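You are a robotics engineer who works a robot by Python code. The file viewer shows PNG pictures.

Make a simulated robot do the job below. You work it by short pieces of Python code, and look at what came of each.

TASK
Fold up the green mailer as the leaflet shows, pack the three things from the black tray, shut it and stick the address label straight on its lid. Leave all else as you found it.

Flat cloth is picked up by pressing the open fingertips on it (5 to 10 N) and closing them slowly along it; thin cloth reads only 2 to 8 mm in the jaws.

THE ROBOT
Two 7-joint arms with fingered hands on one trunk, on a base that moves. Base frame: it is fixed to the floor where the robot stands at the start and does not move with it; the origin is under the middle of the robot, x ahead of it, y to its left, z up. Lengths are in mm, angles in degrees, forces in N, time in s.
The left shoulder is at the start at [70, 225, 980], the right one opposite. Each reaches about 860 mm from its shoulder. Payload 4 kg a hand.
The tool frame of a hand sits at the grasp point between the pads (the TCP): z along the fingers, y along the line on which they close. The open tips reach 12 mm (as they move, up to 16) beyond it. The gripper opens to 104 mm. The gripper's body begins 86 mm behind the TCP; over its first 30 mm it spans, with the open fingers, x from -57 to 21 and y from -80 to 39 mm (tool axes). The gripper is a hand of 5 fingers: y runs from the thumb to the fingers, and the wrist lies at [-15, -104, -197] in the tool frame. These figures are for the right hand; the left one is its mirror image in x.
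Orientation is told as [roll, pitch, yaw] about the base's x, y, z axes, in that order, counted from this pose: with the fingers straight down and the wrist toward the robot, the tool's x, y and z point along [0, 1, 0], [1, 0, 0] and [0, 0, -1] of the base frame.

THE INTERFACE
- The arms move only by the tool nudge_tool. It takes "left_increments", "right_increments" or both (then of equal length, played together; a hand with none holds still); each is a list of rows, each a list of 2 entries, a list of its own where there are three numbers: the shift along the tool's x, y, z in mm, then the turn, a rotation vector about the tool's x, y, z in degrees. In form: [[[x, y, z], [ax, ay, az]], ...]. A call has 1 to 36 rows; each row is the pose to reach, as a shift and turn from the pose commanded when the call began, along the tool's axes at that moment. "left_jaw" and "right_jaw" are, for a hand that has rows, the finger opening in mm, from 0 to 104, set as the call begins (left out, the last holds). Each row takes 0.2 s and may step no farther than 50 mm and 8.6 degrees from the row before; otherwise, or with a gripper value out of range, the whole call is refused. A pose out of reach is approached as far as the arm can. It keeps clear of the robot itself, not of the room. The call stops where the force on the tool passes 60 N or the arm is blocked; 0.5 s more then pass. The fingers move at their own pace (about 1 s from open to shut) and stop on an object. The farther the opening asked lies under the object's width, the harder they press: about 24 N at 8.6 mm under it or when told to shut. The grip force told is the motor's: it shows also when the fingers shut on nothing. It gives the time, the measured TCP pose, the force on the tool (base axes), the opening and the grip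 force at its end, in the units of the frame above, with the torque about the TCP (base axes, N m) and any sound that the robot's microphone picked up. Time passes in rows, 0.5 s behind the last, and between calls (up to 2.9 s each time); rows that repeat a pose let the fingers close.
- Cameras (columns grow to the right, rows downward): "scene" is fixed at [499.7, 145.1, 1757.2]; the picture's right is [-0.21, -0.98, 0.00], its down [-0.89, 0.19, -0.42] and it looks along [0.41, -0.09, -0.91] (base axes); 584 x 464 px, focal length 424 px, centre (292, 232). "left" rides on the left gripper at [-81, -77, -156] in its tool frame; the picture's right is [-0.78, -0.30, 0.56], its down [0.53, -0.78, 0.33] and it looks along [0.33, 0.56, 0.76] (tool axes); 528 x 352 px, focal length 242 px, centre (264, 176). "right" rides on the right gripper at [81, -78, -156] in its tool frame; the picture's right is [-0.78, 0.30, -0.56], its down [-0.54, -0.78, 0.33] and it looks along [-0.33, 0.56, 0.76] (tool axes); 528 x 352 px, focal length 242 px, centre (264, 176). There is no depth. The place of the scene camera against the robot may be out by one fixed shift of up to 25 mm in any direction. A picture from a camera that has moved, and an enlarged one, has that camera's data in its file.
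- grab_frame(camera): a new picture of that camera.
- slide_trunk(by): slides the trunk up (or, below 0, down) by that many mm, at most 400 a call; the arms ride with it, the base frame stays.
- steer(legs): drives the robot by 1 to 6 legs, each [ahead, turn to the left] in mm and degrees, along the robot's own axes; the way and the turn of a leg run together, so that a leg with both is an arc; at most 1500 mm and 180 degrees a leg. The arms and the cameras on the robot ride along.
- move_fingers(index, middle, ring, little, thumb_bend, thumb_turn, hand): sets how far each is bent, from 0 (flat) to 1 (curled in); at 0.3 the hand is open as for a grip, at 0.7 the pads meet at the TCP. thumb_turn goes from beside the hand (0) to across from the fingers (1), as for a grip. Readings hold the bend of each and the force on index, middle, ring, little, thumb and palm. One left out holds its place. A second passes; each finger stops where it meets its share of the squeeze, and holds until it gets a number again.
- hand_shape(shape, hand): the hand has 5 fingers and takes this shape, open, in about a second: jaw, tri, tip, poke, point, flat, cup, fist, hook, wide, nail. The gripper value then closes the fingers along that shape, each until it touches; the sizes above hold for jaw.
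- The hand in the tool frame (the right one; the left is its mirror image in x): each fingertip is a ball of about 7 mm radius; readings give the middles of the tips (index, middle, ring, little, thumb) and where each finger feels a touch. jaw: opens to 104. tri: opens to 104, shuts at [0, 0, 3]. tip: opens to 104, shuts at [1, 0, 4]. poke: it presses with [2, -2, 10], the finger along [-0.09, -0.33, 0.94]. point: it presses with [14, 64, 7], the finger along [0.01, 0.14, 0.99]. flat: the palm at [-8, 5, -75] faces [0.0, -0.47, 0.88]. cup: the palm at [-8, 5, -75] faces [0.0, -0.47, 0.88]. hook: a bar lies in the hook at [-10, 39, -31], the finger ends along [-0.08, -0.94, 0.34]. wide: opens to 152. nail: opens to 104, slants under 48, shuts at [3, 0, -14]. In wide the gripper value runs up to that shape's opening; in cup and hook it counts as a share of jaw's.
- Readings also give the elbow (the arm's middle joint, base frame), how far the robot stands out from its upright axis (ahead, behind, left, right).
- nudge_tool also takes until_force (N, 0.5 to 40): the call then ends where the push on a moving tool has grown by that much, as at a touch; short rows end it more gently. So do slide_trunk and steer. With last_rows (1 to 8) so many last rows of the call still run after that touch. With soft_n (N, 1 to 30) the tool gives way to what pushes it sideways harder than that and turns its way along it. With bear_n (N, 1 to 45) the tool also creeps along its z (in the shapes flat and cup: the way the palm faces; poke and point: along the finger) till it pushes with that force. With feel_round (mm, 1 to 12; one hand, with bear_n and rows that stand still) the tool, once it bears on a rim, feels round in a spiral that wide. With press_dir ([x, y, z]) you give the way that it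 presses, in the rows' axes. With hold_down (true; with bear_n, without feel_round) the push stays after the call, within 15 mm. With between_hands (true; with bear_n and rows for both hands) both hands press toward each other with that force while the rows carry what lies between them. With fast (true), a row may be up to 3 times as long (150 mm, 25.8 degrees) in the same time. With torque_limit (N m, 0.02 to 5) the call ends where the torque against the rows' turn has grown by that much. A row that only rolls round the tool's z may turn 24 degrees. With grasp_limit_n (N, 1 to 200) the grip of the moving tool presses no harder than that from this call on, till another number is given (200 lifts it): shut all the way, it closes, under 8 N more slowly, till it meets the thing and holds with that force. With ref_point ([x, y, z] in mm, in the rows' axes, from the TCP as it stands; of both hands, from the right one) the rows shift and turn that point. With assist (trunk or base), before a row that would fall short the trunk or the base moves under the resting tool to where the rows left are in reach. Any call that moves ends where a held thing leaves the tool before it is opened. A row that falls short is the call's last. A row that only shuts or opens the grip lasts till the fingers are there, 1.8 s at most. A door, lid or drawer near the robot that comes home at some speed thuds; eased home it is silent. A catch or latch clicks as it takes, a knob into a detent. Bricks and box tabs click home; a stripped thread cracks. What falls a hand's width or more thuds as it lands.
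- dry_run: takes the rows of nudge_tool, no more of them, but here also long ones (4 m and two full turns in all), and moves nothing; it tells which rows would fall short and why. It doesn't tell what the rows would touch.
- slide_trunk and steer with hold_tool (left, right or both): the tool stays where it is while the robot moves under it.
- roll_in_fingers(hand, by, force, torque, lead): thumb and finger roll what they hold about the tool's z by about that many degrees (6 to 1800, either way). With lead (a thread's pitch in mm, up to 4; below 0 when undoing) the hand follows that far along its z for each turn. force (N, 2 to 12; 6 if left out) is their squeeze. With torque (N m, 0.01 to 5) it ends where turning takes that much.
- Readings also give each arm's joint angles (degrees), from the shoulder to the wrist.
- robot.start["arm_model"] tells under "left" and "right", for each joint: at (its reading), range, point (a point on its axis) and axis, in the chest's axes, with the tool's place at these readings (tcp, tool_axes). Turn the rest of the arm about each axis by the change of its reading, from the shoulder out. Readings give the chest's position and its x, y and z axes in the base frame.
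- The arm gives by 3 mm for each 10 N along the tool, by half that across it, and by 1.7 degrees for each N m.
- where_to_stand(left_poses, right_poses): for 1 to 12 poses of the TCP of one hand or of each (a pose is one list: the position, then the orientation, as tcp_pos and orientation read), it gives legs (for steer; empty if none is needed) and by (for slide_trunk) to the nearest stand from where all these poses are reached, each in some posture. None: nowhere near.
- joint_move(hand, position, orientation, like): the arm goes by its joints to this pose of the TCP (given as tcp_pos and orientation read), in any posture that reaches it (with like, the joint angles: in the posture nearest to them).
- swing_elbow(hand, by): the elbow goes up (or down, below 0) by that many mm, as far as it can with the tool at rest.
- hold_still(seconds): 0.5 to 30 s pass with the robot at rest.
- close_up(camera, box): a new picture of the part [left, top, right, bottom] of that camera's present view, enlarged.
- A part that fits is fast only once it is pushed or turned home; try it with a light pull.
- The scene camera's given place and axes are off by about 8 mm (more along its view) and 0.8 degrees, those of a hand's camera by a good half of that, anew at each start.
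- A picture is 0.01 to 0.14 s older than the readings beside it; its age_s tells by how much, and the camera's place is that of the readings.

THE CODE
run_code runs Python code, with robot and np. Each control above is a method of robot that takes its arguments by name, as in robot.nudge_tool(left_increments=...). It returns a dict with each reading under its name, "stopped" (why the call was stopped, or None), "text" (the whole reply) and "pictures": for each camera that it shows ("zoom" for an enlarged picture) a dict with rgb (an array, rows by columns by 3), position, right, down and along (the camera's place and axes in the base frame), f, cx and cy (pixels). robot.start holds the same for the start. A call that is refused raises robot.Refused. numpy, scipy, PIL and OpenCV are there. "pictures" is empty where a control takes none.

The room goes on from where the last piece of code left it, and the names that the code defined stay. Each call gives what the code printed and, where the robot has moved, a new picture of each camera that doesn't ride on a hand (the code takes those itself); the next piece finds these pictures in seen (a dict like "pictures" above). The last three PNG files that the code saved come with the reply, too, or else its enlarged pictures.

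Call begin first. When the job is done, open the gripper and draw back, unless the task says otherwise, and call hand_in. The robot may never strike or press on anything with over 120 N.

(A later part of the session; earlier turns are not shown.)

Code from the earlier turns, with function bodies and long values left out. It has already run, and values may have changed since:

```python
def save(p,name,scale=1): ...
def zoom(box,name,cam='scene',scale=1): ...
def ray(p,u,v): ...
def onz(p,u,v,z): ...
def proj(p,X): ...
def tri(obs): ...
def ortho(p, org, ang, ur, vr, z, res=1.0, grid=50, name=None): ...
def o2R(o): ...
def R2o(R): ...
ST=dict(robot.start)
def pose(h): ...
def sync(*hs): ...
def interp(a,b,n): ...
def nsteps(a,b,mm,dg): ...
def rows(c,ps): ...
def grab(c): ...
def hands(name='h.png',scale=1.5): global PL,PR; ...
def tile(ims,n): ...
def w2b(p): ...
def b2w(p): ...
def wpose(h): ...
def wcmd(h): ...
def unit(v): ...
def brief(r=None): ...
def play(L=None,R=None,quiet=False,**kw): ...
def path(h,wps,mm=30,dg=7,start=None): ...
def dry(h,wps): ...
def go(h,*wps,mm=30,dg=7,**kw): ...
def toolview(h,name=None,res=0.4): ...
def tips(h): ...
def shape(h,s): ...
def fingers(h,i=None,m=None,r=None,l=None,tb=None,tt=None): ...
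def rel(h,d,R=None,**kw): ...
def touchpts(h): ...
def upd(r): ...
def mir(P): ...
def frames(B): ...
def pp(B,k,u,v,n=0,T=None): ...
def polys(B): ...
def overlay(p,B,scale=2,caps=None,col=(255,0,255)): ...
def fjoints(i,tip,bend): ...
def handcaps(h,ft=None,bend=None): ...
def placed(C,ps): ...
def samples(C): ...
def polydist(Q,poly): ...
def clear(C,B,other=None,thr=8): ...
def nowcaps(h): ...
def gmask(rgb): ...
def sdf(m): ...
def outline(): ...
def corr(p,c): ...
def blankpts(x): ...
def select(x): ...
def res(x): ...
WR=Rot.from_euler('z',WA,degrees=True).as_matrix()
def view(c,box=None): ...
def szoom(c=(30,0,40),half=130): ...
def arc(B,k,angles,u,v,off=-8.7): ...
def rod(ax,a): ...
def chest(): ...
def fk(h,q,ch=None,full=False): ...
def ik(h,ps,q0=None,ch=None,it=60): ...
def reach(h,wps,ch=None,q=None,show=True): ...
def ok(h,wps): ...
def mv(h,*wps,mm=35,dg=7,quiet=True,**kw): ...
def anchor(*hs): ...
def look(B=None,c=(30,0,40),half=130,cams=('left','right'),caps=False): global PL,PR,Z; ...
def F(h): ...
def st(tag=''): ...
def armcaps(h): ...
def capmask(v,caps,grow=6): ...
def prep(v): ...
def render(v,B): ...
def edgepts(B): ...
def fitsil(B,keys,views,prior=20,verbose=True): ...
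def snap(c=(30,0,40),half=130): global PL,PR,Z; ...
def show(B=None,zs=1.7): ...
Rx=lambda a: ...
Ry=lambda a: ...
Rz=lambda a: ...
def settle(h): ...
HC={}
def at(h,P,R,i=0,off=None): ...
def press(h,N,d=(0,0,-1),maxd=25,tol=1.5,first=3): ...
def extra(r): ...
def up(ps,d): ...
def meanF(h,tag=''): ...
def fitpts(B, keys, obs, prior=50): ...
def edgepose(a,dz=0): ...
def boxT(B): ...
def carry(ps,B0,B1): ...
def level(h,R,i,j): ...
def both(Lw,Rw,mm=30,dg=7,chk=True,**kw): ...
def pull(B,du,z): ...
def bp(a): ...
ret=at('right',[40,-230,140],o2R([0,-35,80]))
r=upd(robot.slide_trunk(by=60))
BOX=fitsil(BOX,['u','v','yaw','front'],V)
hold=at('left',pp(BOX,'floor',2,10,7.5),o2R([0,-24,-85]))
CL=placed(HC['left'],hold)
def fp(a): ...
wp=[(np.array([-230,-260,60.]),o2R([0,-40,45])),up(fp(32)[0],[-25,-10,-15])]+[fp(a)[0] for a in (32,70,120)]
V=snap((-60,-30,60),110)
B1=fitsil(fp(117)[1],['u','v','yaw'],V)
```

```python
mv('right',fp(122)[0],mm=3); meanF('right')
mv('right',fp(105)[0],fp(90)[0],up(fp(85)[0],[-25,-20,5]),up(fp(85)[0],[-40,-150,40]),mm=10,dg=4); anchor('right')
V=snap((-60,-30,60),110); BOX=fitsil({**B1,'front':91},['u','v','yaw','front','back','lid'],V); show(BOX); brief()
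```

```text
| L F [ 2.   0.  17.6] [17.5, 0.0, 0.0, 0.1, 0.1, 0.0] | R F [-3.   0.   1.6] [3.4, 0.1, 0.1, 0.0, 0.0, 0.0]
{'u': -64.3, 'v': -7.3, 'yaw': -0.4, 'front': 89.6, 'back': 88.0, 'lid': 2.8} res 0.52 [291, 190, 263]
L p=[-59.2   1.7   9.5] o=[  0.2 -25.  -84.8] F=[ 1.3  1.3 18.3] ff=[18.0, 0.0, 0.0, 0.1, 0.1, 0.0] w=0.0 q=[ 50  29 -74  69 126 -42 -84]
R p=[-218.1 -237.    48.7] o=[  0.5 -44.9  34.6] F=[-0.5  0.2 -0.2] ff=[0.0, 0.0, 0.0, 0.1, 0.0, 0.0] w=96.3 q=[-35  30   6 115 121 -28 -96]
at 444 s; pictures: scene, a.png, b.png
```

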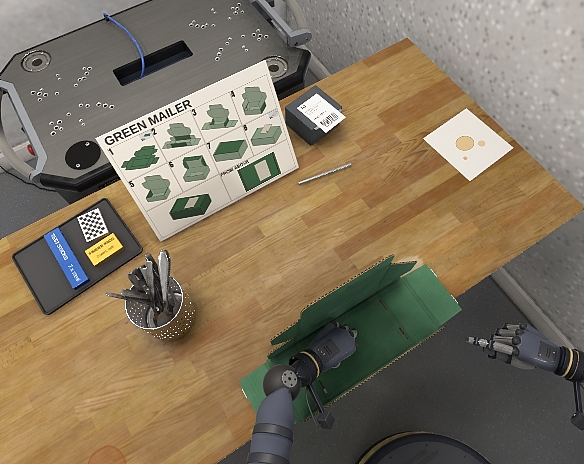

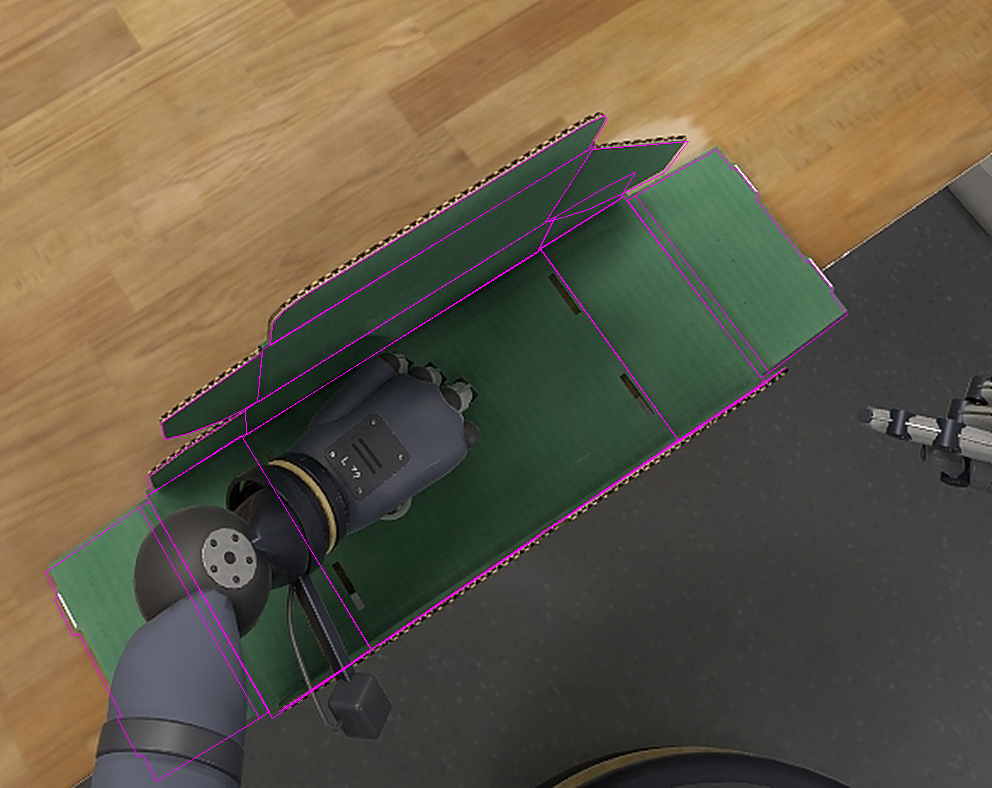

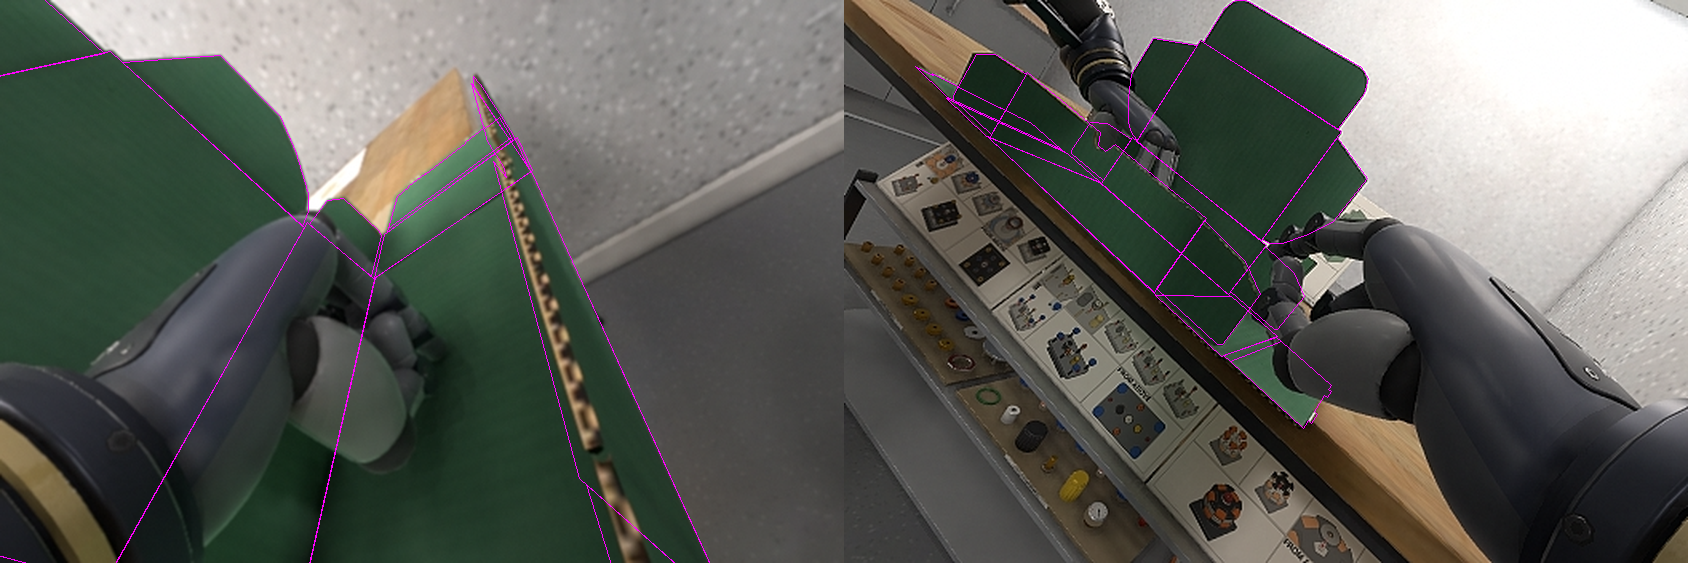

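```python
BOX.update(front=88.5)
CL=nowcaps('left')
def earp(h,k,a,az0,az1,pit=-42):
    g=1 if k[-1]=='L' else -1; s=-1 if k[0]=='f' else 1
    B={**BOX,k:a}; az=np.interp(a,[0,110],[az0,az1])
    return at(h,pp(B,k,s*104,g*167,-8.2),o2R([0,pit,-g*az+BOX['yaw']]),0),B
angs=[0,20,40,60,80,100,120]
for a in angs:
    q,B=earp('right','feR',a,50,90); print(a,clear(placed(HC['right'],q),B,CL,thr=12))
E=lambda a:earp('right','feR',a,50,90)[0]
wp=[up(E(0),[-25,-25,10]),up(E(0),[-8,0,0])]
reach('right',wp+[E(a) for a in angs[::2]]); print(ok('right',wp+[E(a) for a in angs]))
mv('right',*wp); anchor('right')
for a in angs:
    mv('right',E(a),mm=6,dg=4)
    if a in(40,80,120): meanF('right',a)
V=snap((-60,-30,60),110); show({**BOX,'feR':120})
```

```text
0 [('feR', 'idx3', -0.3)]
20 [('feR', 'idx3', -0.3), ('inR', 'rng2', 11.6)]
40 [('feR', 'idx3', -0.3), ('inR', 'mid2', 7.7)]
60 [('feR', 'idx3', -0.3), ('inR', 'mid2', 8.1), ('table', 'mid2', 11.1)]
80 [('feR', 'idx3', -0.3), ('inR', 'mid2', 8.3), ('table', 'mid2', 11.3)]
100 [('feR', 'idx3', -0.3), ('sideR', 'mid2', 8.4), ('brR', 'mid2', 8.4), ('inR', 'mid2', 9.8), ('table', 'mid2', 11.4)]
120 [('feR', 'idx3', -0.3), ('sideR', 'mid2', 8.3), ('table', 'mid2', 11.3)]
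r [-18  18  15  97 103 -62 -92] err 0.0 margin 41(j2) elbow [-614. -338.  130.]
r [-15  15  13  95  98 -61 -91] err 0.0 margin 38(j2) elbow [-598. -318.  120.]
r [-13  15  13  94  98 -61 -91] err 0.0 margin 38(j2) elbow [-590. -317.  118.]
r [  3  21   4  76 101 -73 -95] err 0.0 margin 42(j6) elbow [-498. -350.  126.]
r [  21   23  -11   57  107  -82 -102] err 0.0 margin 33(j6) elbow [-408. -359.  155.]
r [  33   21  -24   43  111  -87 -108] err 0.0 margin 28(j6) elbow [-352. -345.  181.]
True
40 | L F [ 1.   0.7 18.1] [18.1, 0.0, 0.1, 0.0, 0.0, 0.0] | R F [-1.  -0.5 -0.2] [1.0, 0.1, 0.1, 0.0, 0.0, 0.0]
80 | L F [ 0.9  0.5 18.1] [18.1, 0.0, 0.0, 0.0, 0.0, 0.0] | R F [ 0.1 -0.8 -0.1] [0.9, 0.0, 0.0, 0.1, 0.0, 0.0]
120 | L F [ 0.8  0.5 18.2] [18.2, 0.0, 0.1, 0.1, 0.0, 0.0] | R F [ 0.5 -1.1  0.3] [0.9, 0.1, 0.0, 0.0, 0.0, 0.0]
at 457 s; pictures: scene, a.png, b.png
```

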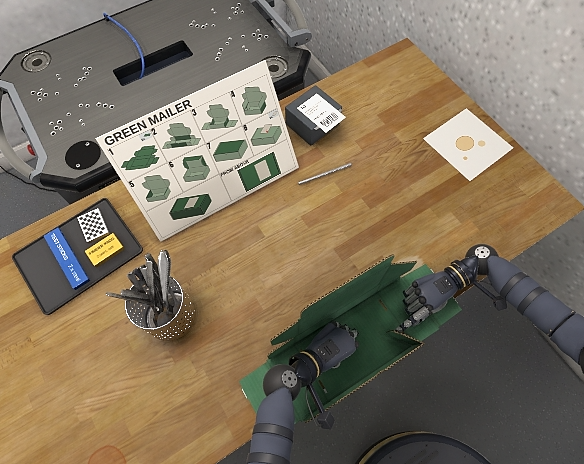

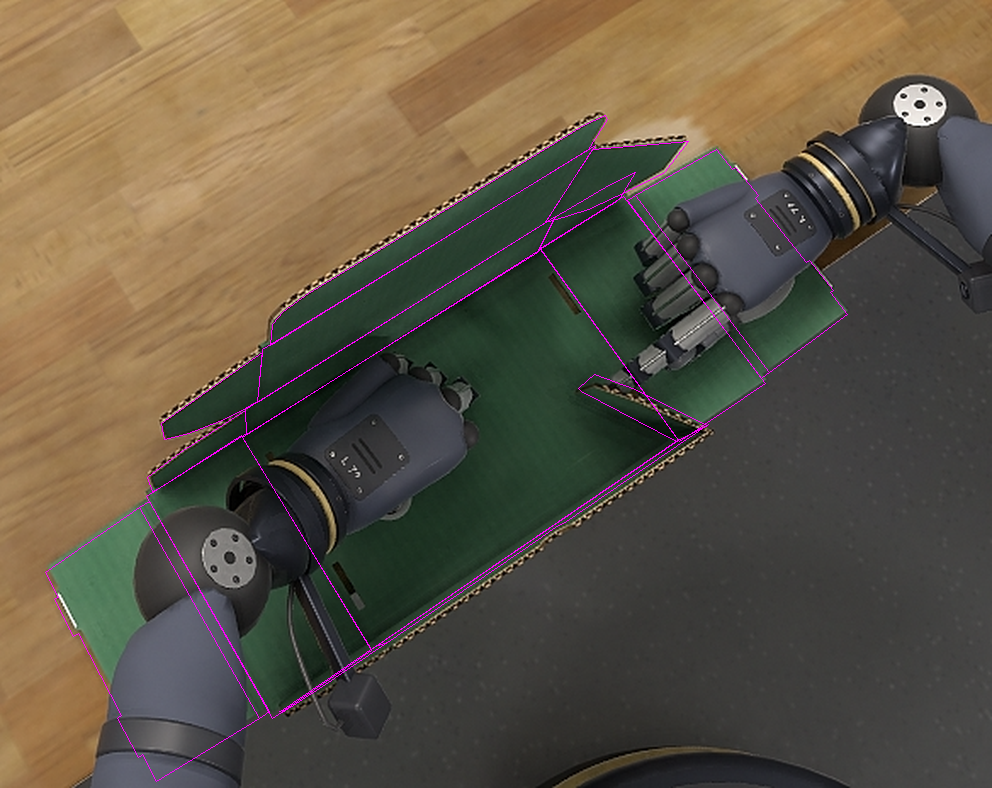

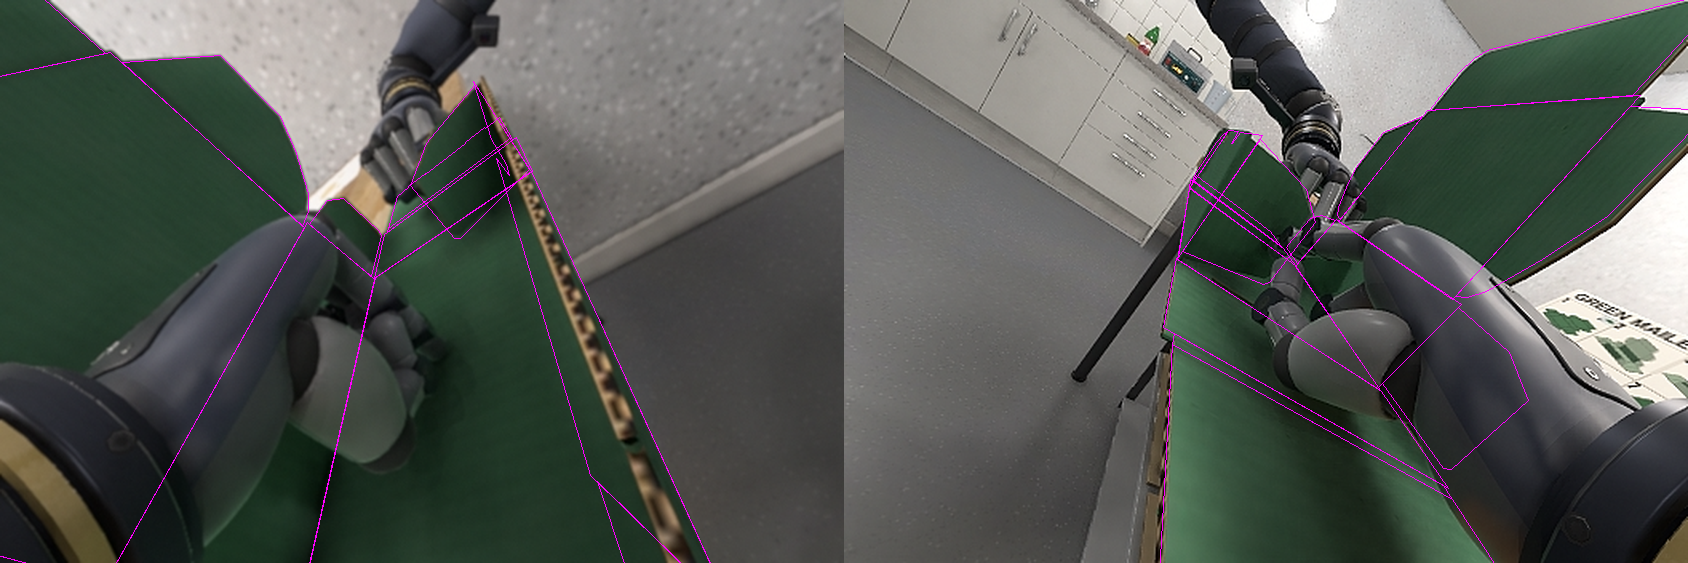

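```python
mv('right',E(124),mm=3); meanF('right')
mv('right',E(105),E(88),up(E(85),[0,-40,30]),up(E(85),[-10,-90,80]),mm=10,dg=4); anchor('right')
V=snap((-60,-60,40),80); BOX=fitsil({**BOX,'feR':92},['u','v','yaw','front'],V); show(BOX); brief()
```

```text
| L F [ 1.   0.3 18.3] [18.2, 0.0, 0.0, 0.0, 0.1, 0.0] | R F [ 0.4 -0.5  0.2] [0.9, 0.0, 0.0, 0.0, 0.0, 0.0]
{'u': -63.9, 'v': -7.9, 'yaw': -0.2, 'front': 84.4} res 0.66 [171, 175, 282]
L p=[-59.3   1.9   9.5] o=[  0.2 -25.  -84.9] F=[ 1.7  0.9 17.2] ff=[18.2, 0.1, 0.0, 0.1, 0.0, 0.0] w=0.0 q=[ 49  29 -74  69 126 -42 -84]
R p=[ -95.  -272.6   72.4] o=[  0.  -42.1  80.3] F=[ 0.2 -0.1 -1.2] ff=[0.0, 0.1, 0.0, 0.0, 0.0, 0.0] w=96.2 q=[ 24  40 -18  63 123 -84 -97]
at 463 s; pictures: scene, a.png, b.png
```

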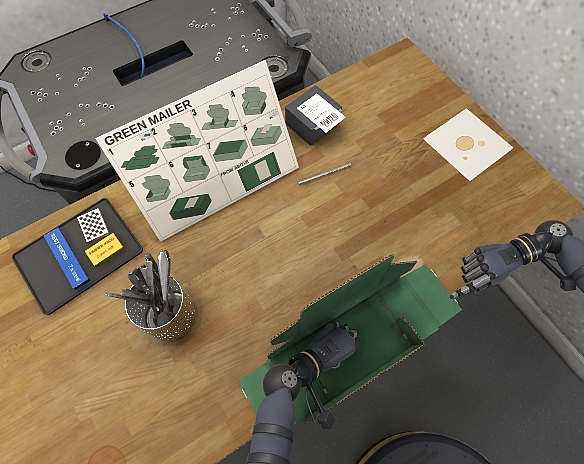

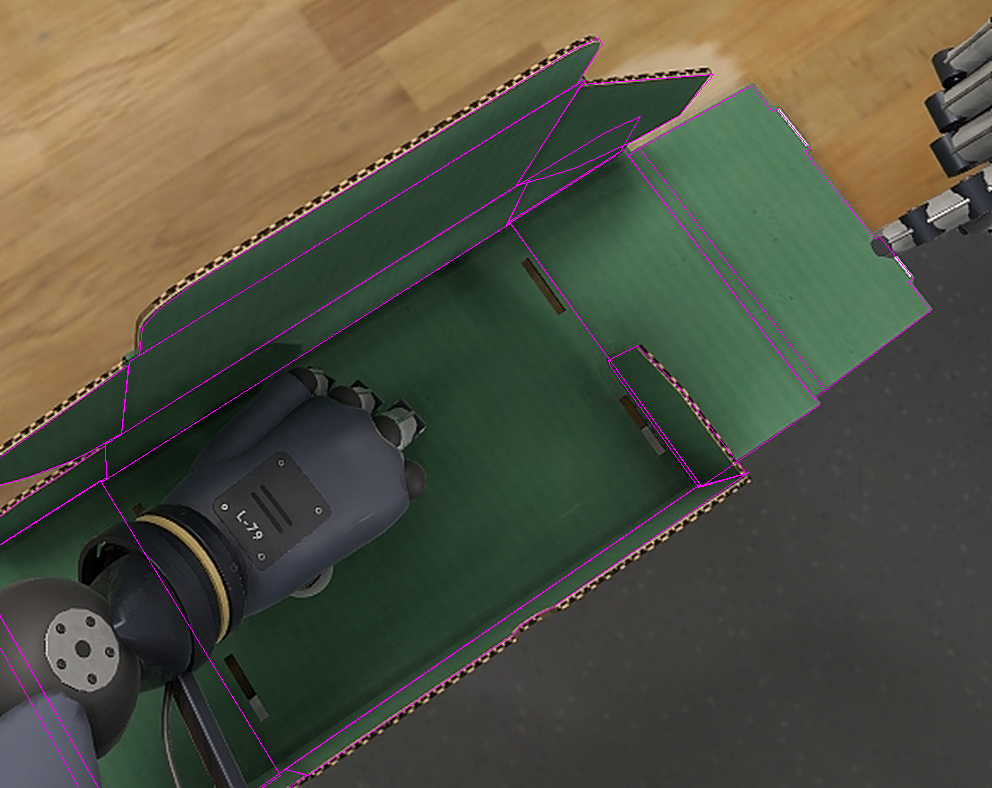

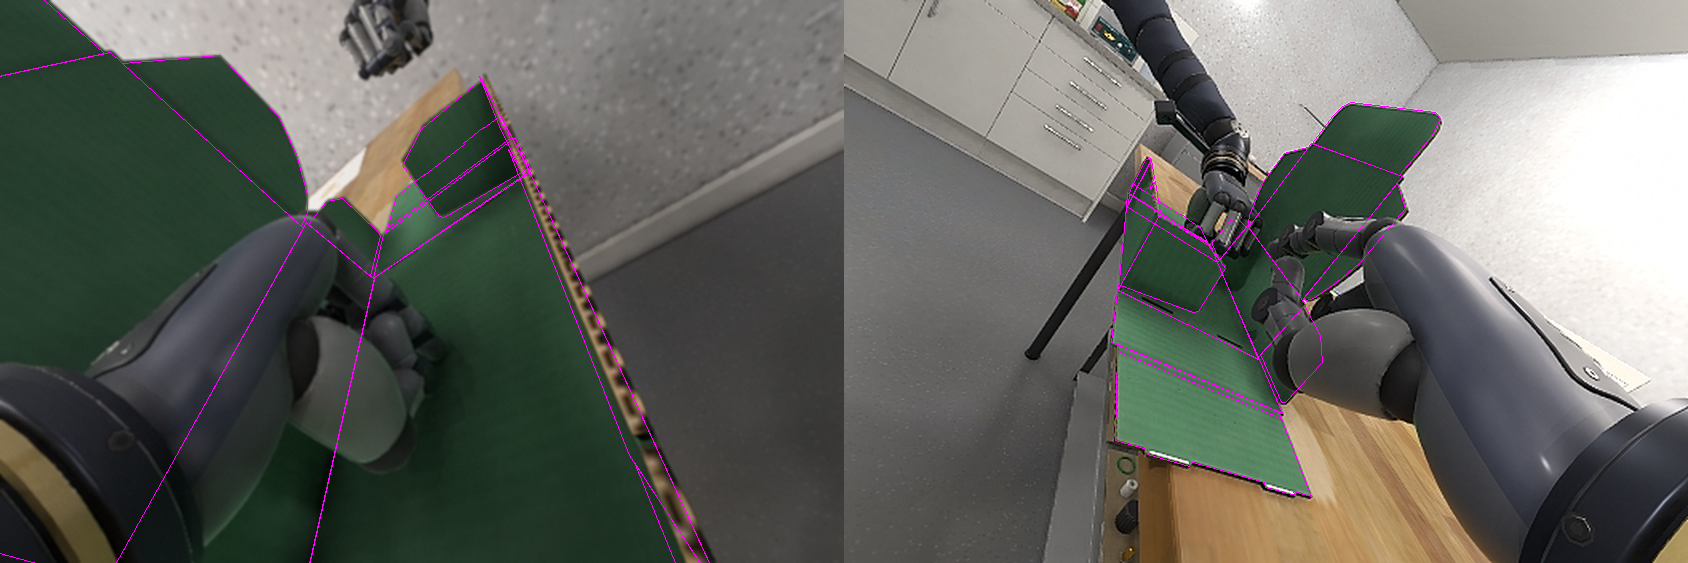

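```python
rel('left',[0,0,22],mm=4,quiet=True)
r=upd(robot.steer(legs=[[90,0],[0,16]],hold_tool='both')); extra(r); r=upd(robot.slide_trunk(by=-50,hold_tool='both')); extra(r); anchor(); brief(r); print(chest()[0])
hold=at('left',pp(BOX,'floor',2,10,7.5),o2R([0,-24,-85])); CL=placed(HC['left'],hold)
for a in angs:
    q,B=earp('right','beR',a,108,90,-45); print(a,clear(placed(HC['right'],q),B,CL,thr=12))
E=lambda a:earp('right','beR',a,108,90,-45)[0]
wp=[(E(0)[0]+[0,-70,25],o2R([0,-45,95])),up(E(0),[12,-45,10]),up(E(0),[10,0,0])]
reach('right',wp+[E(a) for a in angs[::2]]); print(ok('right',wp+[E(a) for a in angs]))
```

```text
L p=[-60.2  -0.1  20.9] o=[ -0.4 -24.2 -84.7] F=[-0.5 -0.4  0.1] ff=[0.0, 0.1, 0.0, 0.0, 0.0, 0.0] w=0.0 q=[ 58  22 -85  86 115 -38 -66]
R p=[ -92.7 -273.3   71.5] o=[ -0.1 -42.1  80.6] F=[-0.1  0.1 -0.4] ff=[0.0, 0.0, 0.1, 0.0, 0.1, 0.1] w=96.2 q=[-38  53  27  97 141 -74 -99]
[-506.03   -6.12  384.2 ]
0 [('beR', 'idx3', -0.3), ('table', 'flange', 1.3)]
20 [('beR', 'idx3', -0.3), ('table', 'flange', 1.9)]
40 [('beR', 'idx3', -0.3), ('inR', 'mid2', 10.9), ('table', 'flange', 2.5)]
60 [('beR', 'idx3', -0.3), ('inR', 'mid2', 4.6), ('table', 'flange', 3.0)]
80 [('beR', 'idx3', -0.3), ('sideR', 'mid2', 10.0), ('brR', 'mid2', 6.2), ('inR', 'mid2', 4.9), ('table', 'flange', 3.3)]
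100 [('beR', 'idx3', -0.3), ('sideR', 'mid2', 5.0), ('brR', 'mid2', 5.4), ('inR', 'rng2', 7.6), ('table', 'flange', 3.4)]
120 [('beR', 'idx3', -0.3), ('sideR', 'mid2', 4.9), ('brR', 'rng2', 11.5), ('inR', 'flange', 7.3), ('table', 'flange', 3.3)]
r [  31   49  -27   34  135 -105 -115] err 0.0 margin 10(j6) elbow [-192. -406.  202.]
r [  51   38  -60    8  143 -115 -130] err 19.0 margin 0(j6) elbow [-122. -335.  224.]
r [  51   34  -54    7  137 -115 -129] err 5.8 margin 0(j6) elbow [-117. -312.  215.]
r [  47   37  -51   16  138 -112 -126] err 0.0 margin 3(j6) elbow [-132. -334.  208.]
r [  20   45  -20   53  130  -98 -111] err 0.0 margin 17(j6) elbow [-227. -401.  166.]
r [   4   39   -1   70  122  -90 -102] err 0.0 margin 25(j6) elbow [-290. -398.  131.]
r [  0  33   5  79 116 -84 -96] err 0.0 margin 31(j6) elbow [-316. -376.  108.]
DRY right right hand would fall short: row 2, 3 (row 2: joint 6 at its end (1 is at the shoulder); short by 16.0 mm and 6.0 degrees; another posture of the arm reaches the last pose; with assist the robot looks for a place from which the rows are in reach)
False
at 472 s; pictures: scene
```

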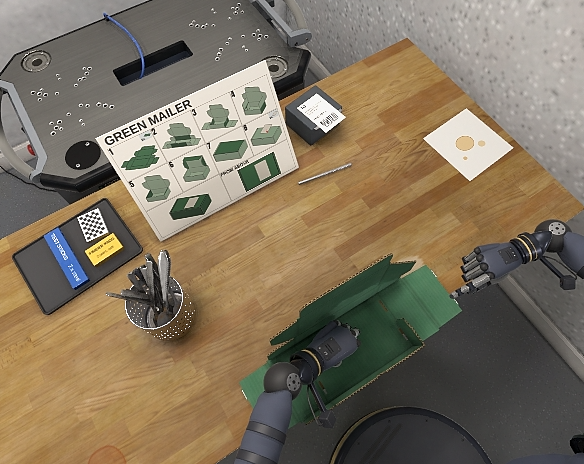

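```python
EP_=lambda a:earp('right','beR',a,96,88,-35)
for a in angs:
    q,B=EP_(a); print(a,clear(placed(HC['right'],q),B,CL,thr=12))
E=lambda a:EP_(a)[0]
wp=[up(E(0),[0,-60,25]),up(E(0),[12,-45,10]),up(E(0),[10,0,0])]
reach('right',wp); assert ok('right',wp+[E(a) for a in angs])
mv('left',up(hold,[0,0,12])); press('left',14,first=5)
mv('right',*wp); anchor('right')
for a in angs+[124]:
    mv('right',E(a),mm=6,dg=4)
    if a in(40,80,124): meanF('right',a)
mv('right',E(105),E(88),up(E(85),[0,-40,20]),up(E(85),[-30,-100,70]),mm=10,dg=4); anchor('right')
V=snap((-60,-60,40),80); BOX=fitsil({**BOX,'beR':92},['u','v','yaw','front','back','lid'],V); show(BOX); brief()
```

```text
0 [('beR', 'idx2', -0.5)]
20 [('beR', 'idx3', -0.3)]
40 [('beR', 'idx3', -0.3)]
60 [('beR', 'idx3', -0.3)]
80 [('beR', 'idx3', -0.3)]
100 [('beR', 'idx3', -0.3)]
120 [('beR', 'idx3', -0.3)]
r [  23   54  -19   52  128  -96 -107] err 0.0 margin 19(j6) elbow [-223. -435.  206.]
r [  27   51  -22   48  127  -96 -108] err 0.0 margin 19(j6) elbow [-208. -419.  200.]
r [  23   46  -17   55  122  -92 -104] err 0.0 margin 23(j6) elbow [-217. -405.  178.]
press left 12.6 [14.2, 0.1, 0.0, 0.0, 0.0, 0.0]
40 | L F [ 0.4 -2.4 12.5] [12.5, 0.0, 0.1, 0.0, 0.0, 0.0] | R F [ 1.  -0.8 -0.3] [1.2, 0.0, 0.0, 0.0, 0.1, 0.0]
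80 | L F [-2.7 -0.  12.6] [12.7, 0.0, 0.0, 0.0, 0.0, 0.0] | R F [ 0.2 -0.8 -0.5] [0.9, 0.0, 0.0, 0.1, 0.0, 0.0]
124 | L F [ 0.4 -2.5 12.8] [13.2, 0.0, 0.0, 0.0, 0.0, 0.0] | R F [-0.3 -0.7 -0.1] [0.7, 0.0, 0.0, 0.0, 0.1, 0.0]
{'u': -63.1, 'v': -7.1, 'yaw': -0.4, 'front': 83.1, 'back': 83.9, 'lid': 1.1} res 0.69 [184, 159, 257]
L p=[-61.2   1.   12. ] o=[ -0.2 -24.2 -84.8] F=[-3.2  0.5 14.4] ff=[13.7, 0.0, 0.0, 0.1, 0.1, 0.1] w=0.0 q=[ 56  22 -84  85 114 -38 -67]
R p=[ -57.7 -287.9   68.6] o=[  0.1 -35.   89.4] F=[-0.2  0.2 -0.9] ff=[0.0, 0.0, 0.0, 0.0, 0.0, 0.1] w=96.1 q=[-23  63  13  87 139 -80 -99]
at 502 s; pictures: scene, a.png, b.png
```

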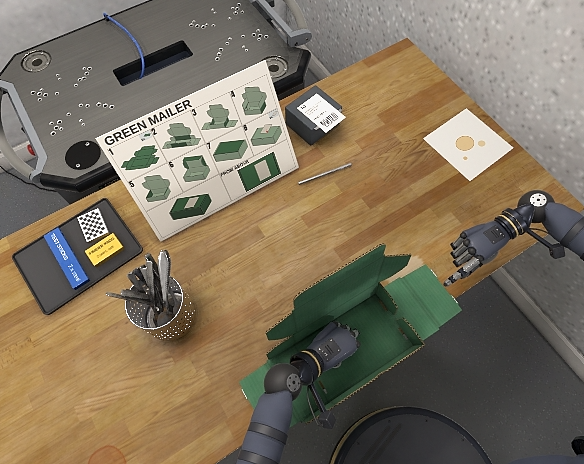

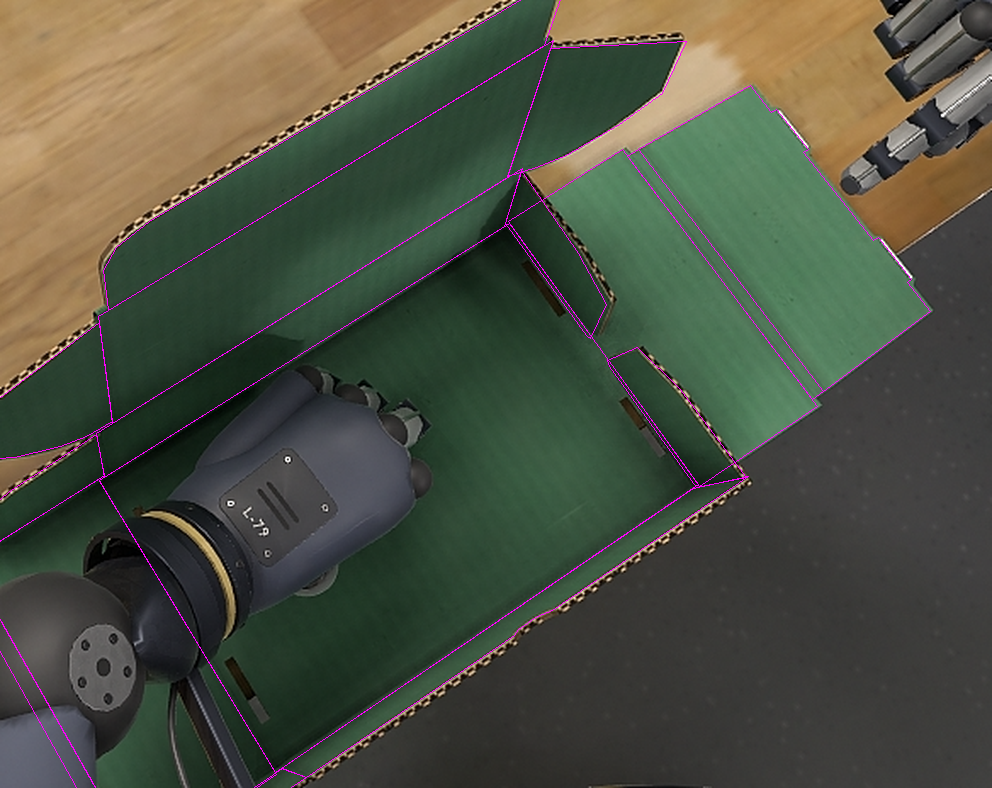

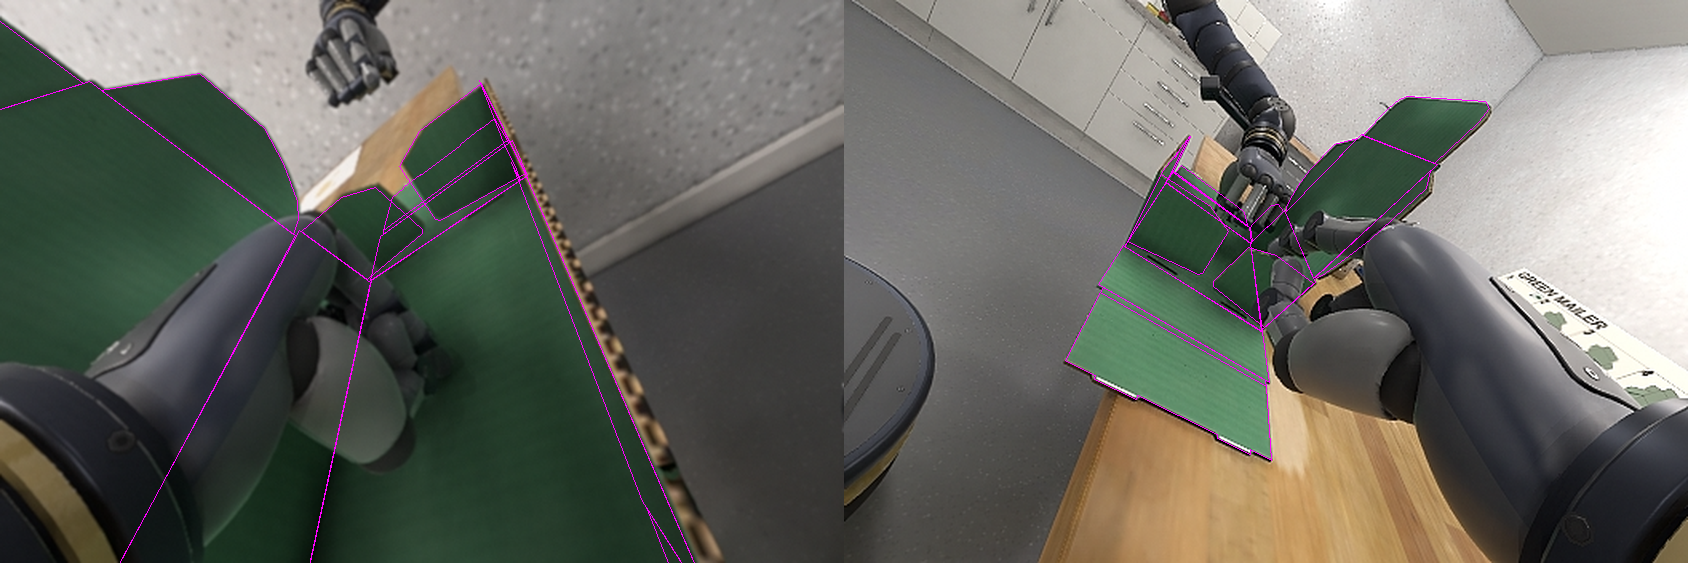

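```python
BOX.update(beR=90)
rel('left',[0,0,15],mm=4,quiet=True); mv('left',up(hold,[-10,20,110]),(np.array([-130,250,150.]),o2R([0,-30,-65])))
mv('right',(np.array([-120,-200,170.]),o2R([0,-24,75])))
shape('left','point'); shape('right','poke')
r=upd(robot.steer(legs=[[0,-30]],hold_tool='both')); extra(r); settle('left'); settle('right'); sync(); brief(r); print(chest()[0])
V=snap((-60,0,40),100); BOX=fitsil(BOX,['u','v','yaw','front','back','lid'],V); show(BOX)
hold=at('right',pp(BOX,'floor',0,0,7.5),o2R([0,-20,85])); CR=placed(HC['right'],hold); print(clear(CR,BOX,thr=15)); reach('right',[up(hold,[-15,0,130]),hold])
for k,a0,a1,pit in(('feL',50,88,-38),('beL',96,88,-35)):
    for a in angs[::2]:
        q,B=earp('left',k,a,a0,a1,pit); print(a,clear(placed(HC['left'],q),B,CR,thr=12))
    reach('left',[earp('left',k,a,a0,a1,pit)[0] for a in angs[::3]])
```

```text
> cut short: leg 1
   cut short leg 1
L p=[-129.1  250.8  147.4] o=[  0.1 -30.2 -65.1] F=[-0.5  1.   0.5] ff=[0.0, 0.0, 0.0, 0.1, 0.0, 0.1] w=0.0 q=[ 42  87 -64 120 152 -34 -89]
R p=[-119.4 -200.1  167.8] o=[  0.2 -23.8  74.8] F=[ 0.4 -0.1  0.4] ff=[0.1, 0.0, 0.0, 0.1, 0.0, 0.0] w=0.0 q=[-32  76  22 128 122 -46 -58]
[-507.13   -5.93  385.  ]
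{'u': -64.6, 'v': -7.9, 'yaw': -0.3, 'front': 84.4, 'back': 82.9, 'lid': 2.0} res 0.61 [255, 275, 253]
[('floor', 'idx3', -1.0), ('table', 'idx3', 2.0)]
r [-66 134  47 120 160  -8 -78] err 48.0 margin 0(j1) elbow [-171. -428.  470.]
r [-66 147  26 108  80  26   2] err 163.1 margin 0(j1) elbow [-137. -370.  483.]
0 [('feL', 'idx3', -0.3)]
40 [('feL', 'idx3', -0.3)]
80 [('feL', 'idx3', -0.3)]
120 [('feL', 'idx3', -0.3)]
l [-30  34   2 116 106 -43 -83] err 0.0 margin 28(j4) elbow [-594.  399.  139.]
l [ -2  31  -5  98 104 -69 -83] err 0.0 margin 46(j6) elbow [-467.  394.  101.]
l [ 16  30 -22  85 108 -78 -87] err 0.0 margin 37(j6) elbow [-378.  390.  110.]
0 [('beL', 'idx2', -1.7)]
40 [('beL', 'idx3', -0.3)]
80 [('beL', 'idx3', -0.3)]
120 [('beL', 'idx3', -0.3)]
l [  54   21  -47   26  120  -96 -112] err 0.0 margin 19(j6) elbow [-209.  354.  211.]
l [ 34  31 -33  62 114 -85 -95] err 0.0 margin 30(j6) elbow [-297.  400.  156.]
l [ 27  28 -28  74 107 -78 -87] err 0.0 margin 37(j6) elbow [-322.  383.  129.]
at 514 s; pictures: scene, a.png, b.png
```

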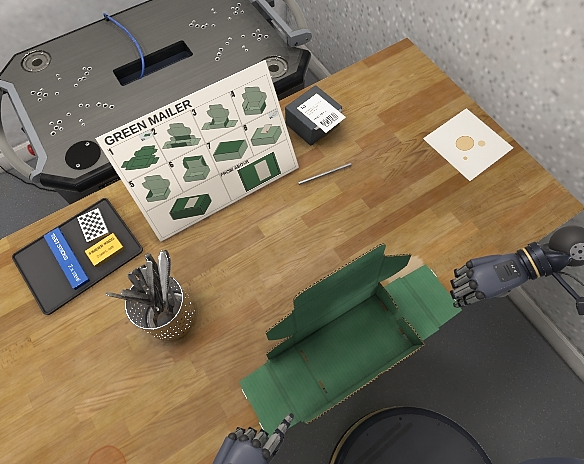

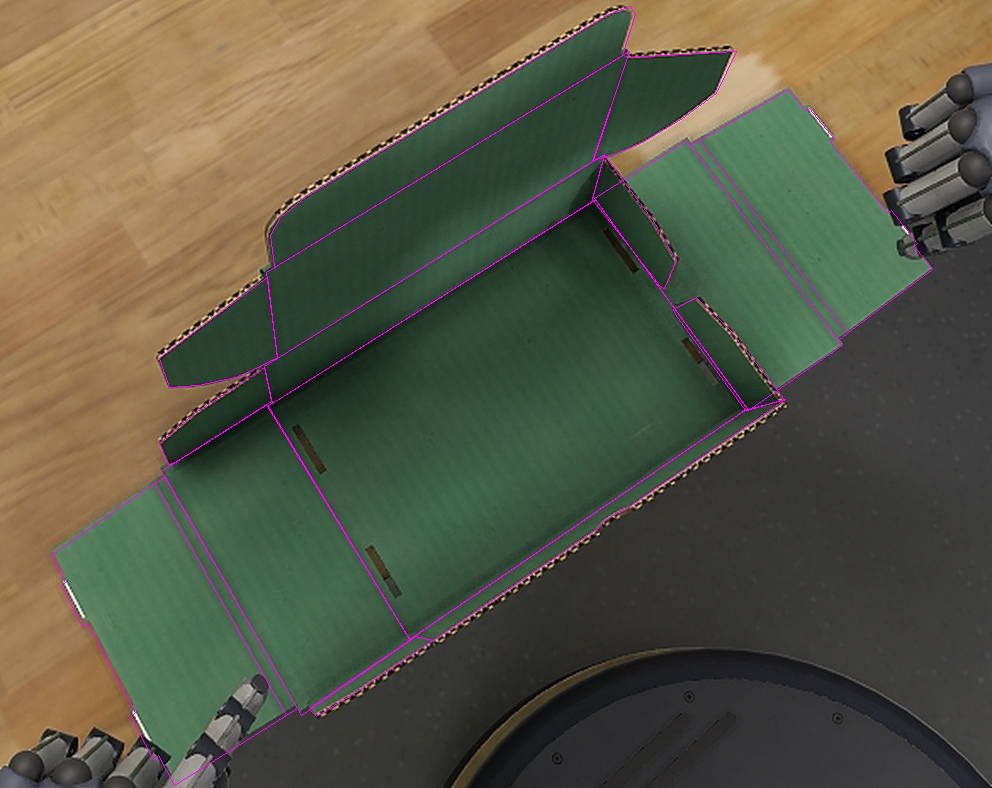

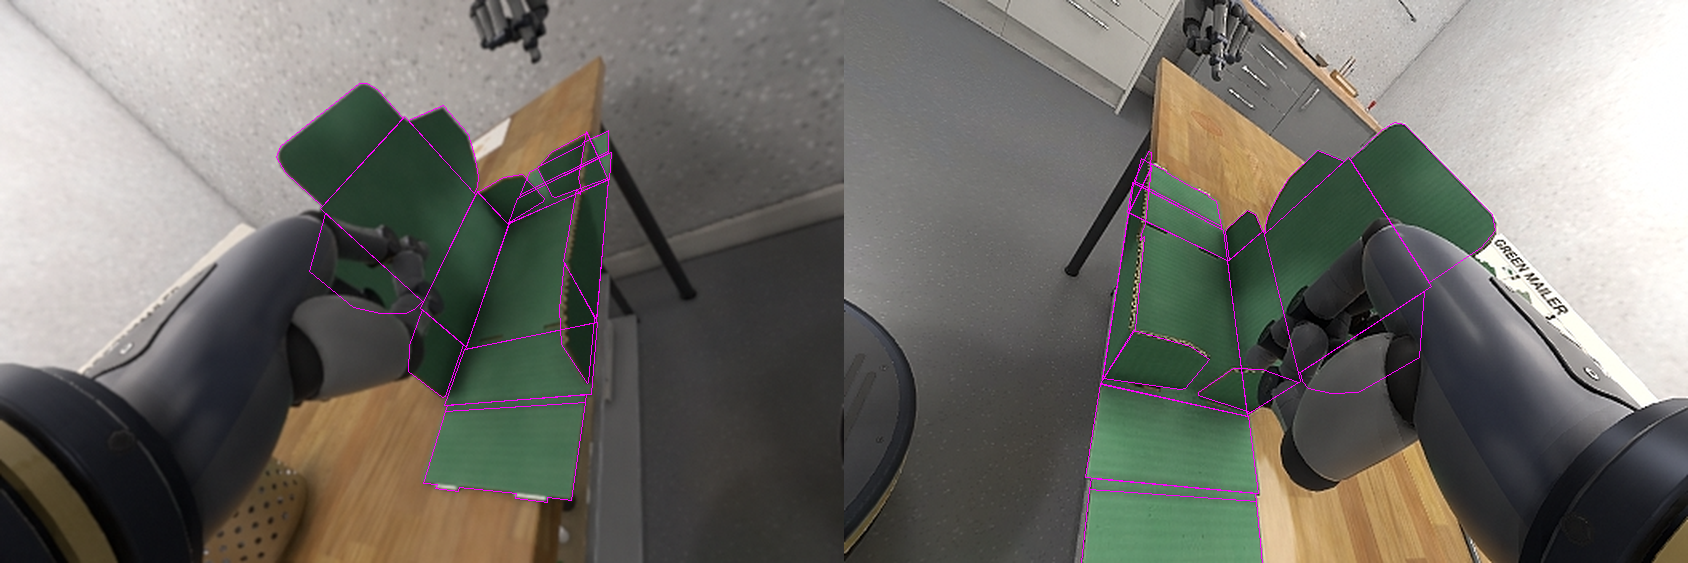

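```python
print(ST['robot x, y, heading'],ST['right_elbow'],b2w(ST['right_elbow']))
print(ok('right',[up(hold,[-15,0,130]),hold]))
E1=lambda a:earp('left','feL',a,50,88,-38)[0]; E2=lambda a:earp('left','beL',a,96,88,-35)[0]
wp1=[up(E1(0),[-30,60,70]),up(E1(0),[-25,25,10]),up(E1(0),[-8,0,0])]
out1=[E1(105),E1(88),up(E1(85),[0,40,30]),up(E1(85),[0,110,50])]
wp2=[up(E2(0),[-10,70,25]),up(E2(0),[12,45,10]),up(E2(0),[10,0,0])]
print(ok('left',wp1+[E1(a) for a in angs]+out1+wp2+[E2(a) for a in angs]))
```

```text
[218.0, -178.1, 25.2] [499.4, -654.1, 1066.4] [-409.39 -547.63  315.9 ]
True
DRY left left hand would fall short: row 16 (row 16: joint 4 at its end (1 is at the shoulder); short by 23.0 mm and 0.0 degrees; another posture of the arm reaches the last pose; with assist the robot looks for a place from which the rows are in reach)
False
at 514 s; pictures: scene
```

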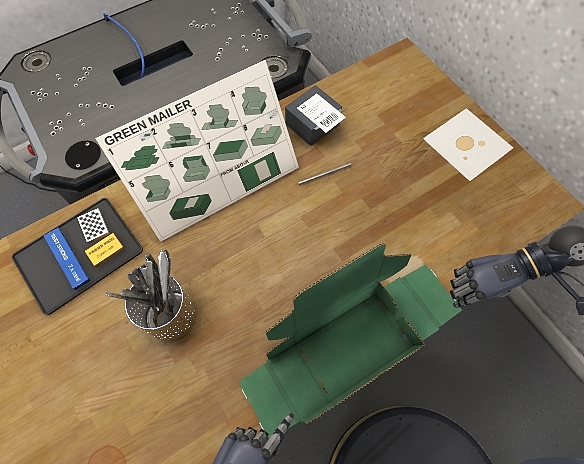

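```python
mv('left',(np.array([-190,340,130.]),o2R([0,-30,-50])))
r=upd(robot.steer(legs=[[0,-18]])); extra(r); anchor(); brief(r)
mv('right',(np.array([-130,-170,160.]),o2R([0,-20,75])))
assert ok('left',wp1+[E1(a) for a in angs]+out1+wp2+[E2(a) for a in angs])
mv('right',up(hold,[-15,0,130]),up(hold,[0,0,14])); anchor('right'); press('right',12,first=5)
mv('left',*wp1); anchor('left')
mv('left',*[E1(a) for a in angs+[124]],mm=6,dg=4); meanF('left')
mv('left',*out1,mm=10,dg=4)
mv('left',*wp2); anchor('left')
mv('left',*[E2(a) for a in angs+[124]],mm=6,dg=4); meanF('left')
mv('left',E2(105),E2(88),up(E2(85),[0,40,20]),up(E2(85),[-30,110,70]),mm=10,dg=4); anchor('left')
V=snap((-60,20,40),95); BOX=fitsil({**BOX,'beL':90,'feL':92},['u','v','yaw','front','back','lid'],V); show(BOX); brief()
```

```text
L p=[-97.4 220.8 127.9] o=[  0.2 -30.2 -68.7] F=[-0.  -0.6  0.8] ff=[0.1, 0.0, 0.0, 0.1, 0.0, 0.0] w=0.0 q=[  78  108 -110  123  165  -34 -106]
R p=[-199.6 -313.9  167. ] o=[  0.1 -23.8  56.2] F=[-0.8  0.4 -0.4] ff=[0.1, 0.0, 0.0, 0.1, 0.0, 0.0] w=0.0 q=[-32  76  22 128 123 -46 -58]
DRY left left hand would fall short: row 2, 3, 4, 5, 6, 7, 8, 9, 10, 11, 12, 13, 14, 15, 16, 17, 18, 19, 20, 21, 22, 23, 24 (row 2: joint 2, 3 at its end (1 is at the shoulder); short by 43.0 mm and 0.0 degrees; another posture of the arm reaches the last pose; with assist the robot looks for a place from which the rows are in reach)
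Traceback (most recent call last):
  File "code58", line 5, in <module>
    assert ok('left',wp1+[E1(a) for a in angs]+out1+wp2+[E2(a) for a in angs])
           ~~^^^^^^^^^^^^^^^^^^^^^^^^^^^^^^^^^^^^^^^^^^^^^^^^^^^^^^^^^^^^^^^^^
AssertionError
at 520 s; pictures: scene
```

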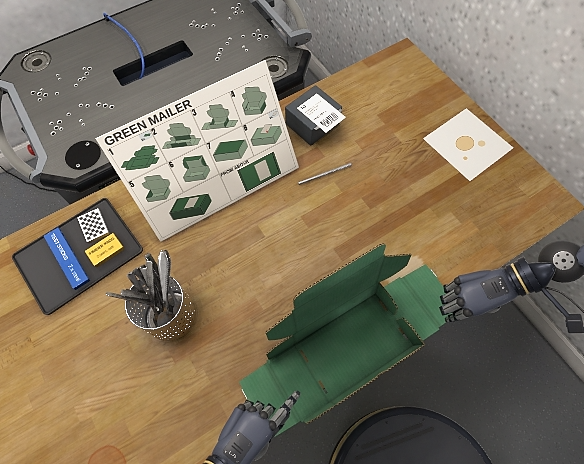

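```python
print(b2w(ST['left_elbow']))
r=upd(robot.swing_elbow(hand='left',by=-230)); extra(r); sync('left'); brief(r); print(b2w(ST['left_elbow']))
print(ok('left',wp1+[E1(a) for a in angs]+out1+wp2+[E2(a) for a in angs]))
```

```text
[-395.3   525.07  393.7 ]
L p=[-99.  220.9 128.5] o=[  0.2 -30.2 -68.6] F=[0.5 0.7 0.9] ff=[0.0, 0.0, 0.0, 0.0, 0.0, 0.0] w=0.0 q=[ 149  142 -141  123  108  -71  -60]
R p=[-131.1 -168.7  160.4] o=[  0.3 -19.9  74.7] F=[ 0.1 -0.   0.1] ff=[0.1, 0.0, 0.1, 0.1, 0.0, 0.0] w=0.0 q=[-66 128  46 121 162 -21 -85]
[-453.25  433.17  160.7 ]
DRY left left hand would fall short: row 2, 3, 4, 5, 6, 7, 8, 9, 10, 11, 12, 13, 14, 15, 16, 17, 18, 19, 20, 21, 22, 23, 24 (row 2: joint 2, 3 at its end (1 is at the shoulder); short by 43.0 mm and 0.0 degrees; another posture of the arm reaches the last pose; with assist the robot looks for a place from which the rows are in reach)
False
at 522 s; pictures: scene
```

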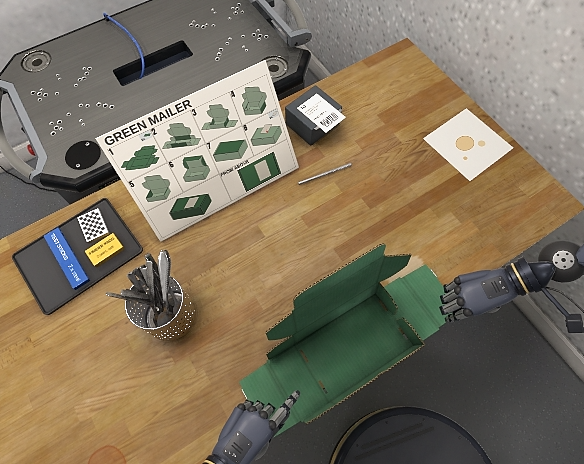

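```python
r=upd(robot.slide_trunk(by=100)); r=upd(robot.steer(legs=[[-250,0]])); anchor(); brief(r); print(chest()[0])
def jm(h,ps,like=None):
    if like is None:
        like,e=ik(h,ps,[30,35,-45,100,60,-60,0]); print('like',np.round(like),round(e,1))
    r=upd(robot.joint_move(hand=h,position=list(map(float,w2b(ps[0]))),orientation=list(map(float,R2o(WR@ps[1]))),like=list(map(float,like)))); extra(r); anchor(); return r
cp,cR=chest()
for h,g in(('left',1),('right',-1)):
    ps=(cp+cR@np.array([430,230*g,-260.]),cR@o2R([0,-20,-40*g])); r=jm(h,ps); brief(r)
```

```text
L p=[-344.7  279.1  227.8] o=[  0.2 -30.2 -68.5] F=[ 0.6 -0.3 -0.4] ff=[0.1, 0.0, 0.0, 0.0, 0.0, 0.1] w=0.0 q=[ 149  142 -141  123  108  -71  -60]
R p=[-376.  -110.9  259.5] o=[  0.2 -20.   74.9] F=[ 0.  -0.5 -0.1] ff=[0.0, 0.0, 0.1, 0.0, 0.1, 0.1] w=0.0 q=[-66 128  46 121 162 -21 -84]
[-751.43   50.85  485.4 ]
like [ -2.  83. -20. 133.  58. -23.  14.] 0.0
L p=[-280.4  178.3  225.3] o=[  0.  -19.8 -53.2] F=[-0.4  0.1  0.2] ff=[0.1, 0.1, 0.0, 0.0, 0.0, 0.0] w=0.0 q=[  1  84 -22 133  59 -23  14]
R p=[-377.6 -110.4  260.3] o=[  0.3 -20.   74.9] F=[ 0.7 -0.5 -0.1] ff=[0.1, 0.0, 0.1, 0.0, 0.1, 0.1] w=0.0 q=[-65 129  45 121 163 -21 -85]
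like [ -1.  84. -20. 133.  59. -23.  14.] 0.0
L p=[-280.1  178.5  225.6] o=[  0.2 -20.  -53.2] F=[-0.3  0.1 -0.3] ff=[0.0, 0.0, 0.1, 0.0, 0.0, 0.0] w=0.0 q=[  2  86 -21 134  61 -23  15]
R p=[-383.6 -269.   226.4] o=[ -0.1 -20.   26.9] F=[-0.9 -0.4 -0.5] ff=[0.0, 0.1, 0.0, 0.0, 0.0, 0.1] w=0.0 q=[  2  86 -21 134  60 -23  16]
at 536 s; pictures: scene
```

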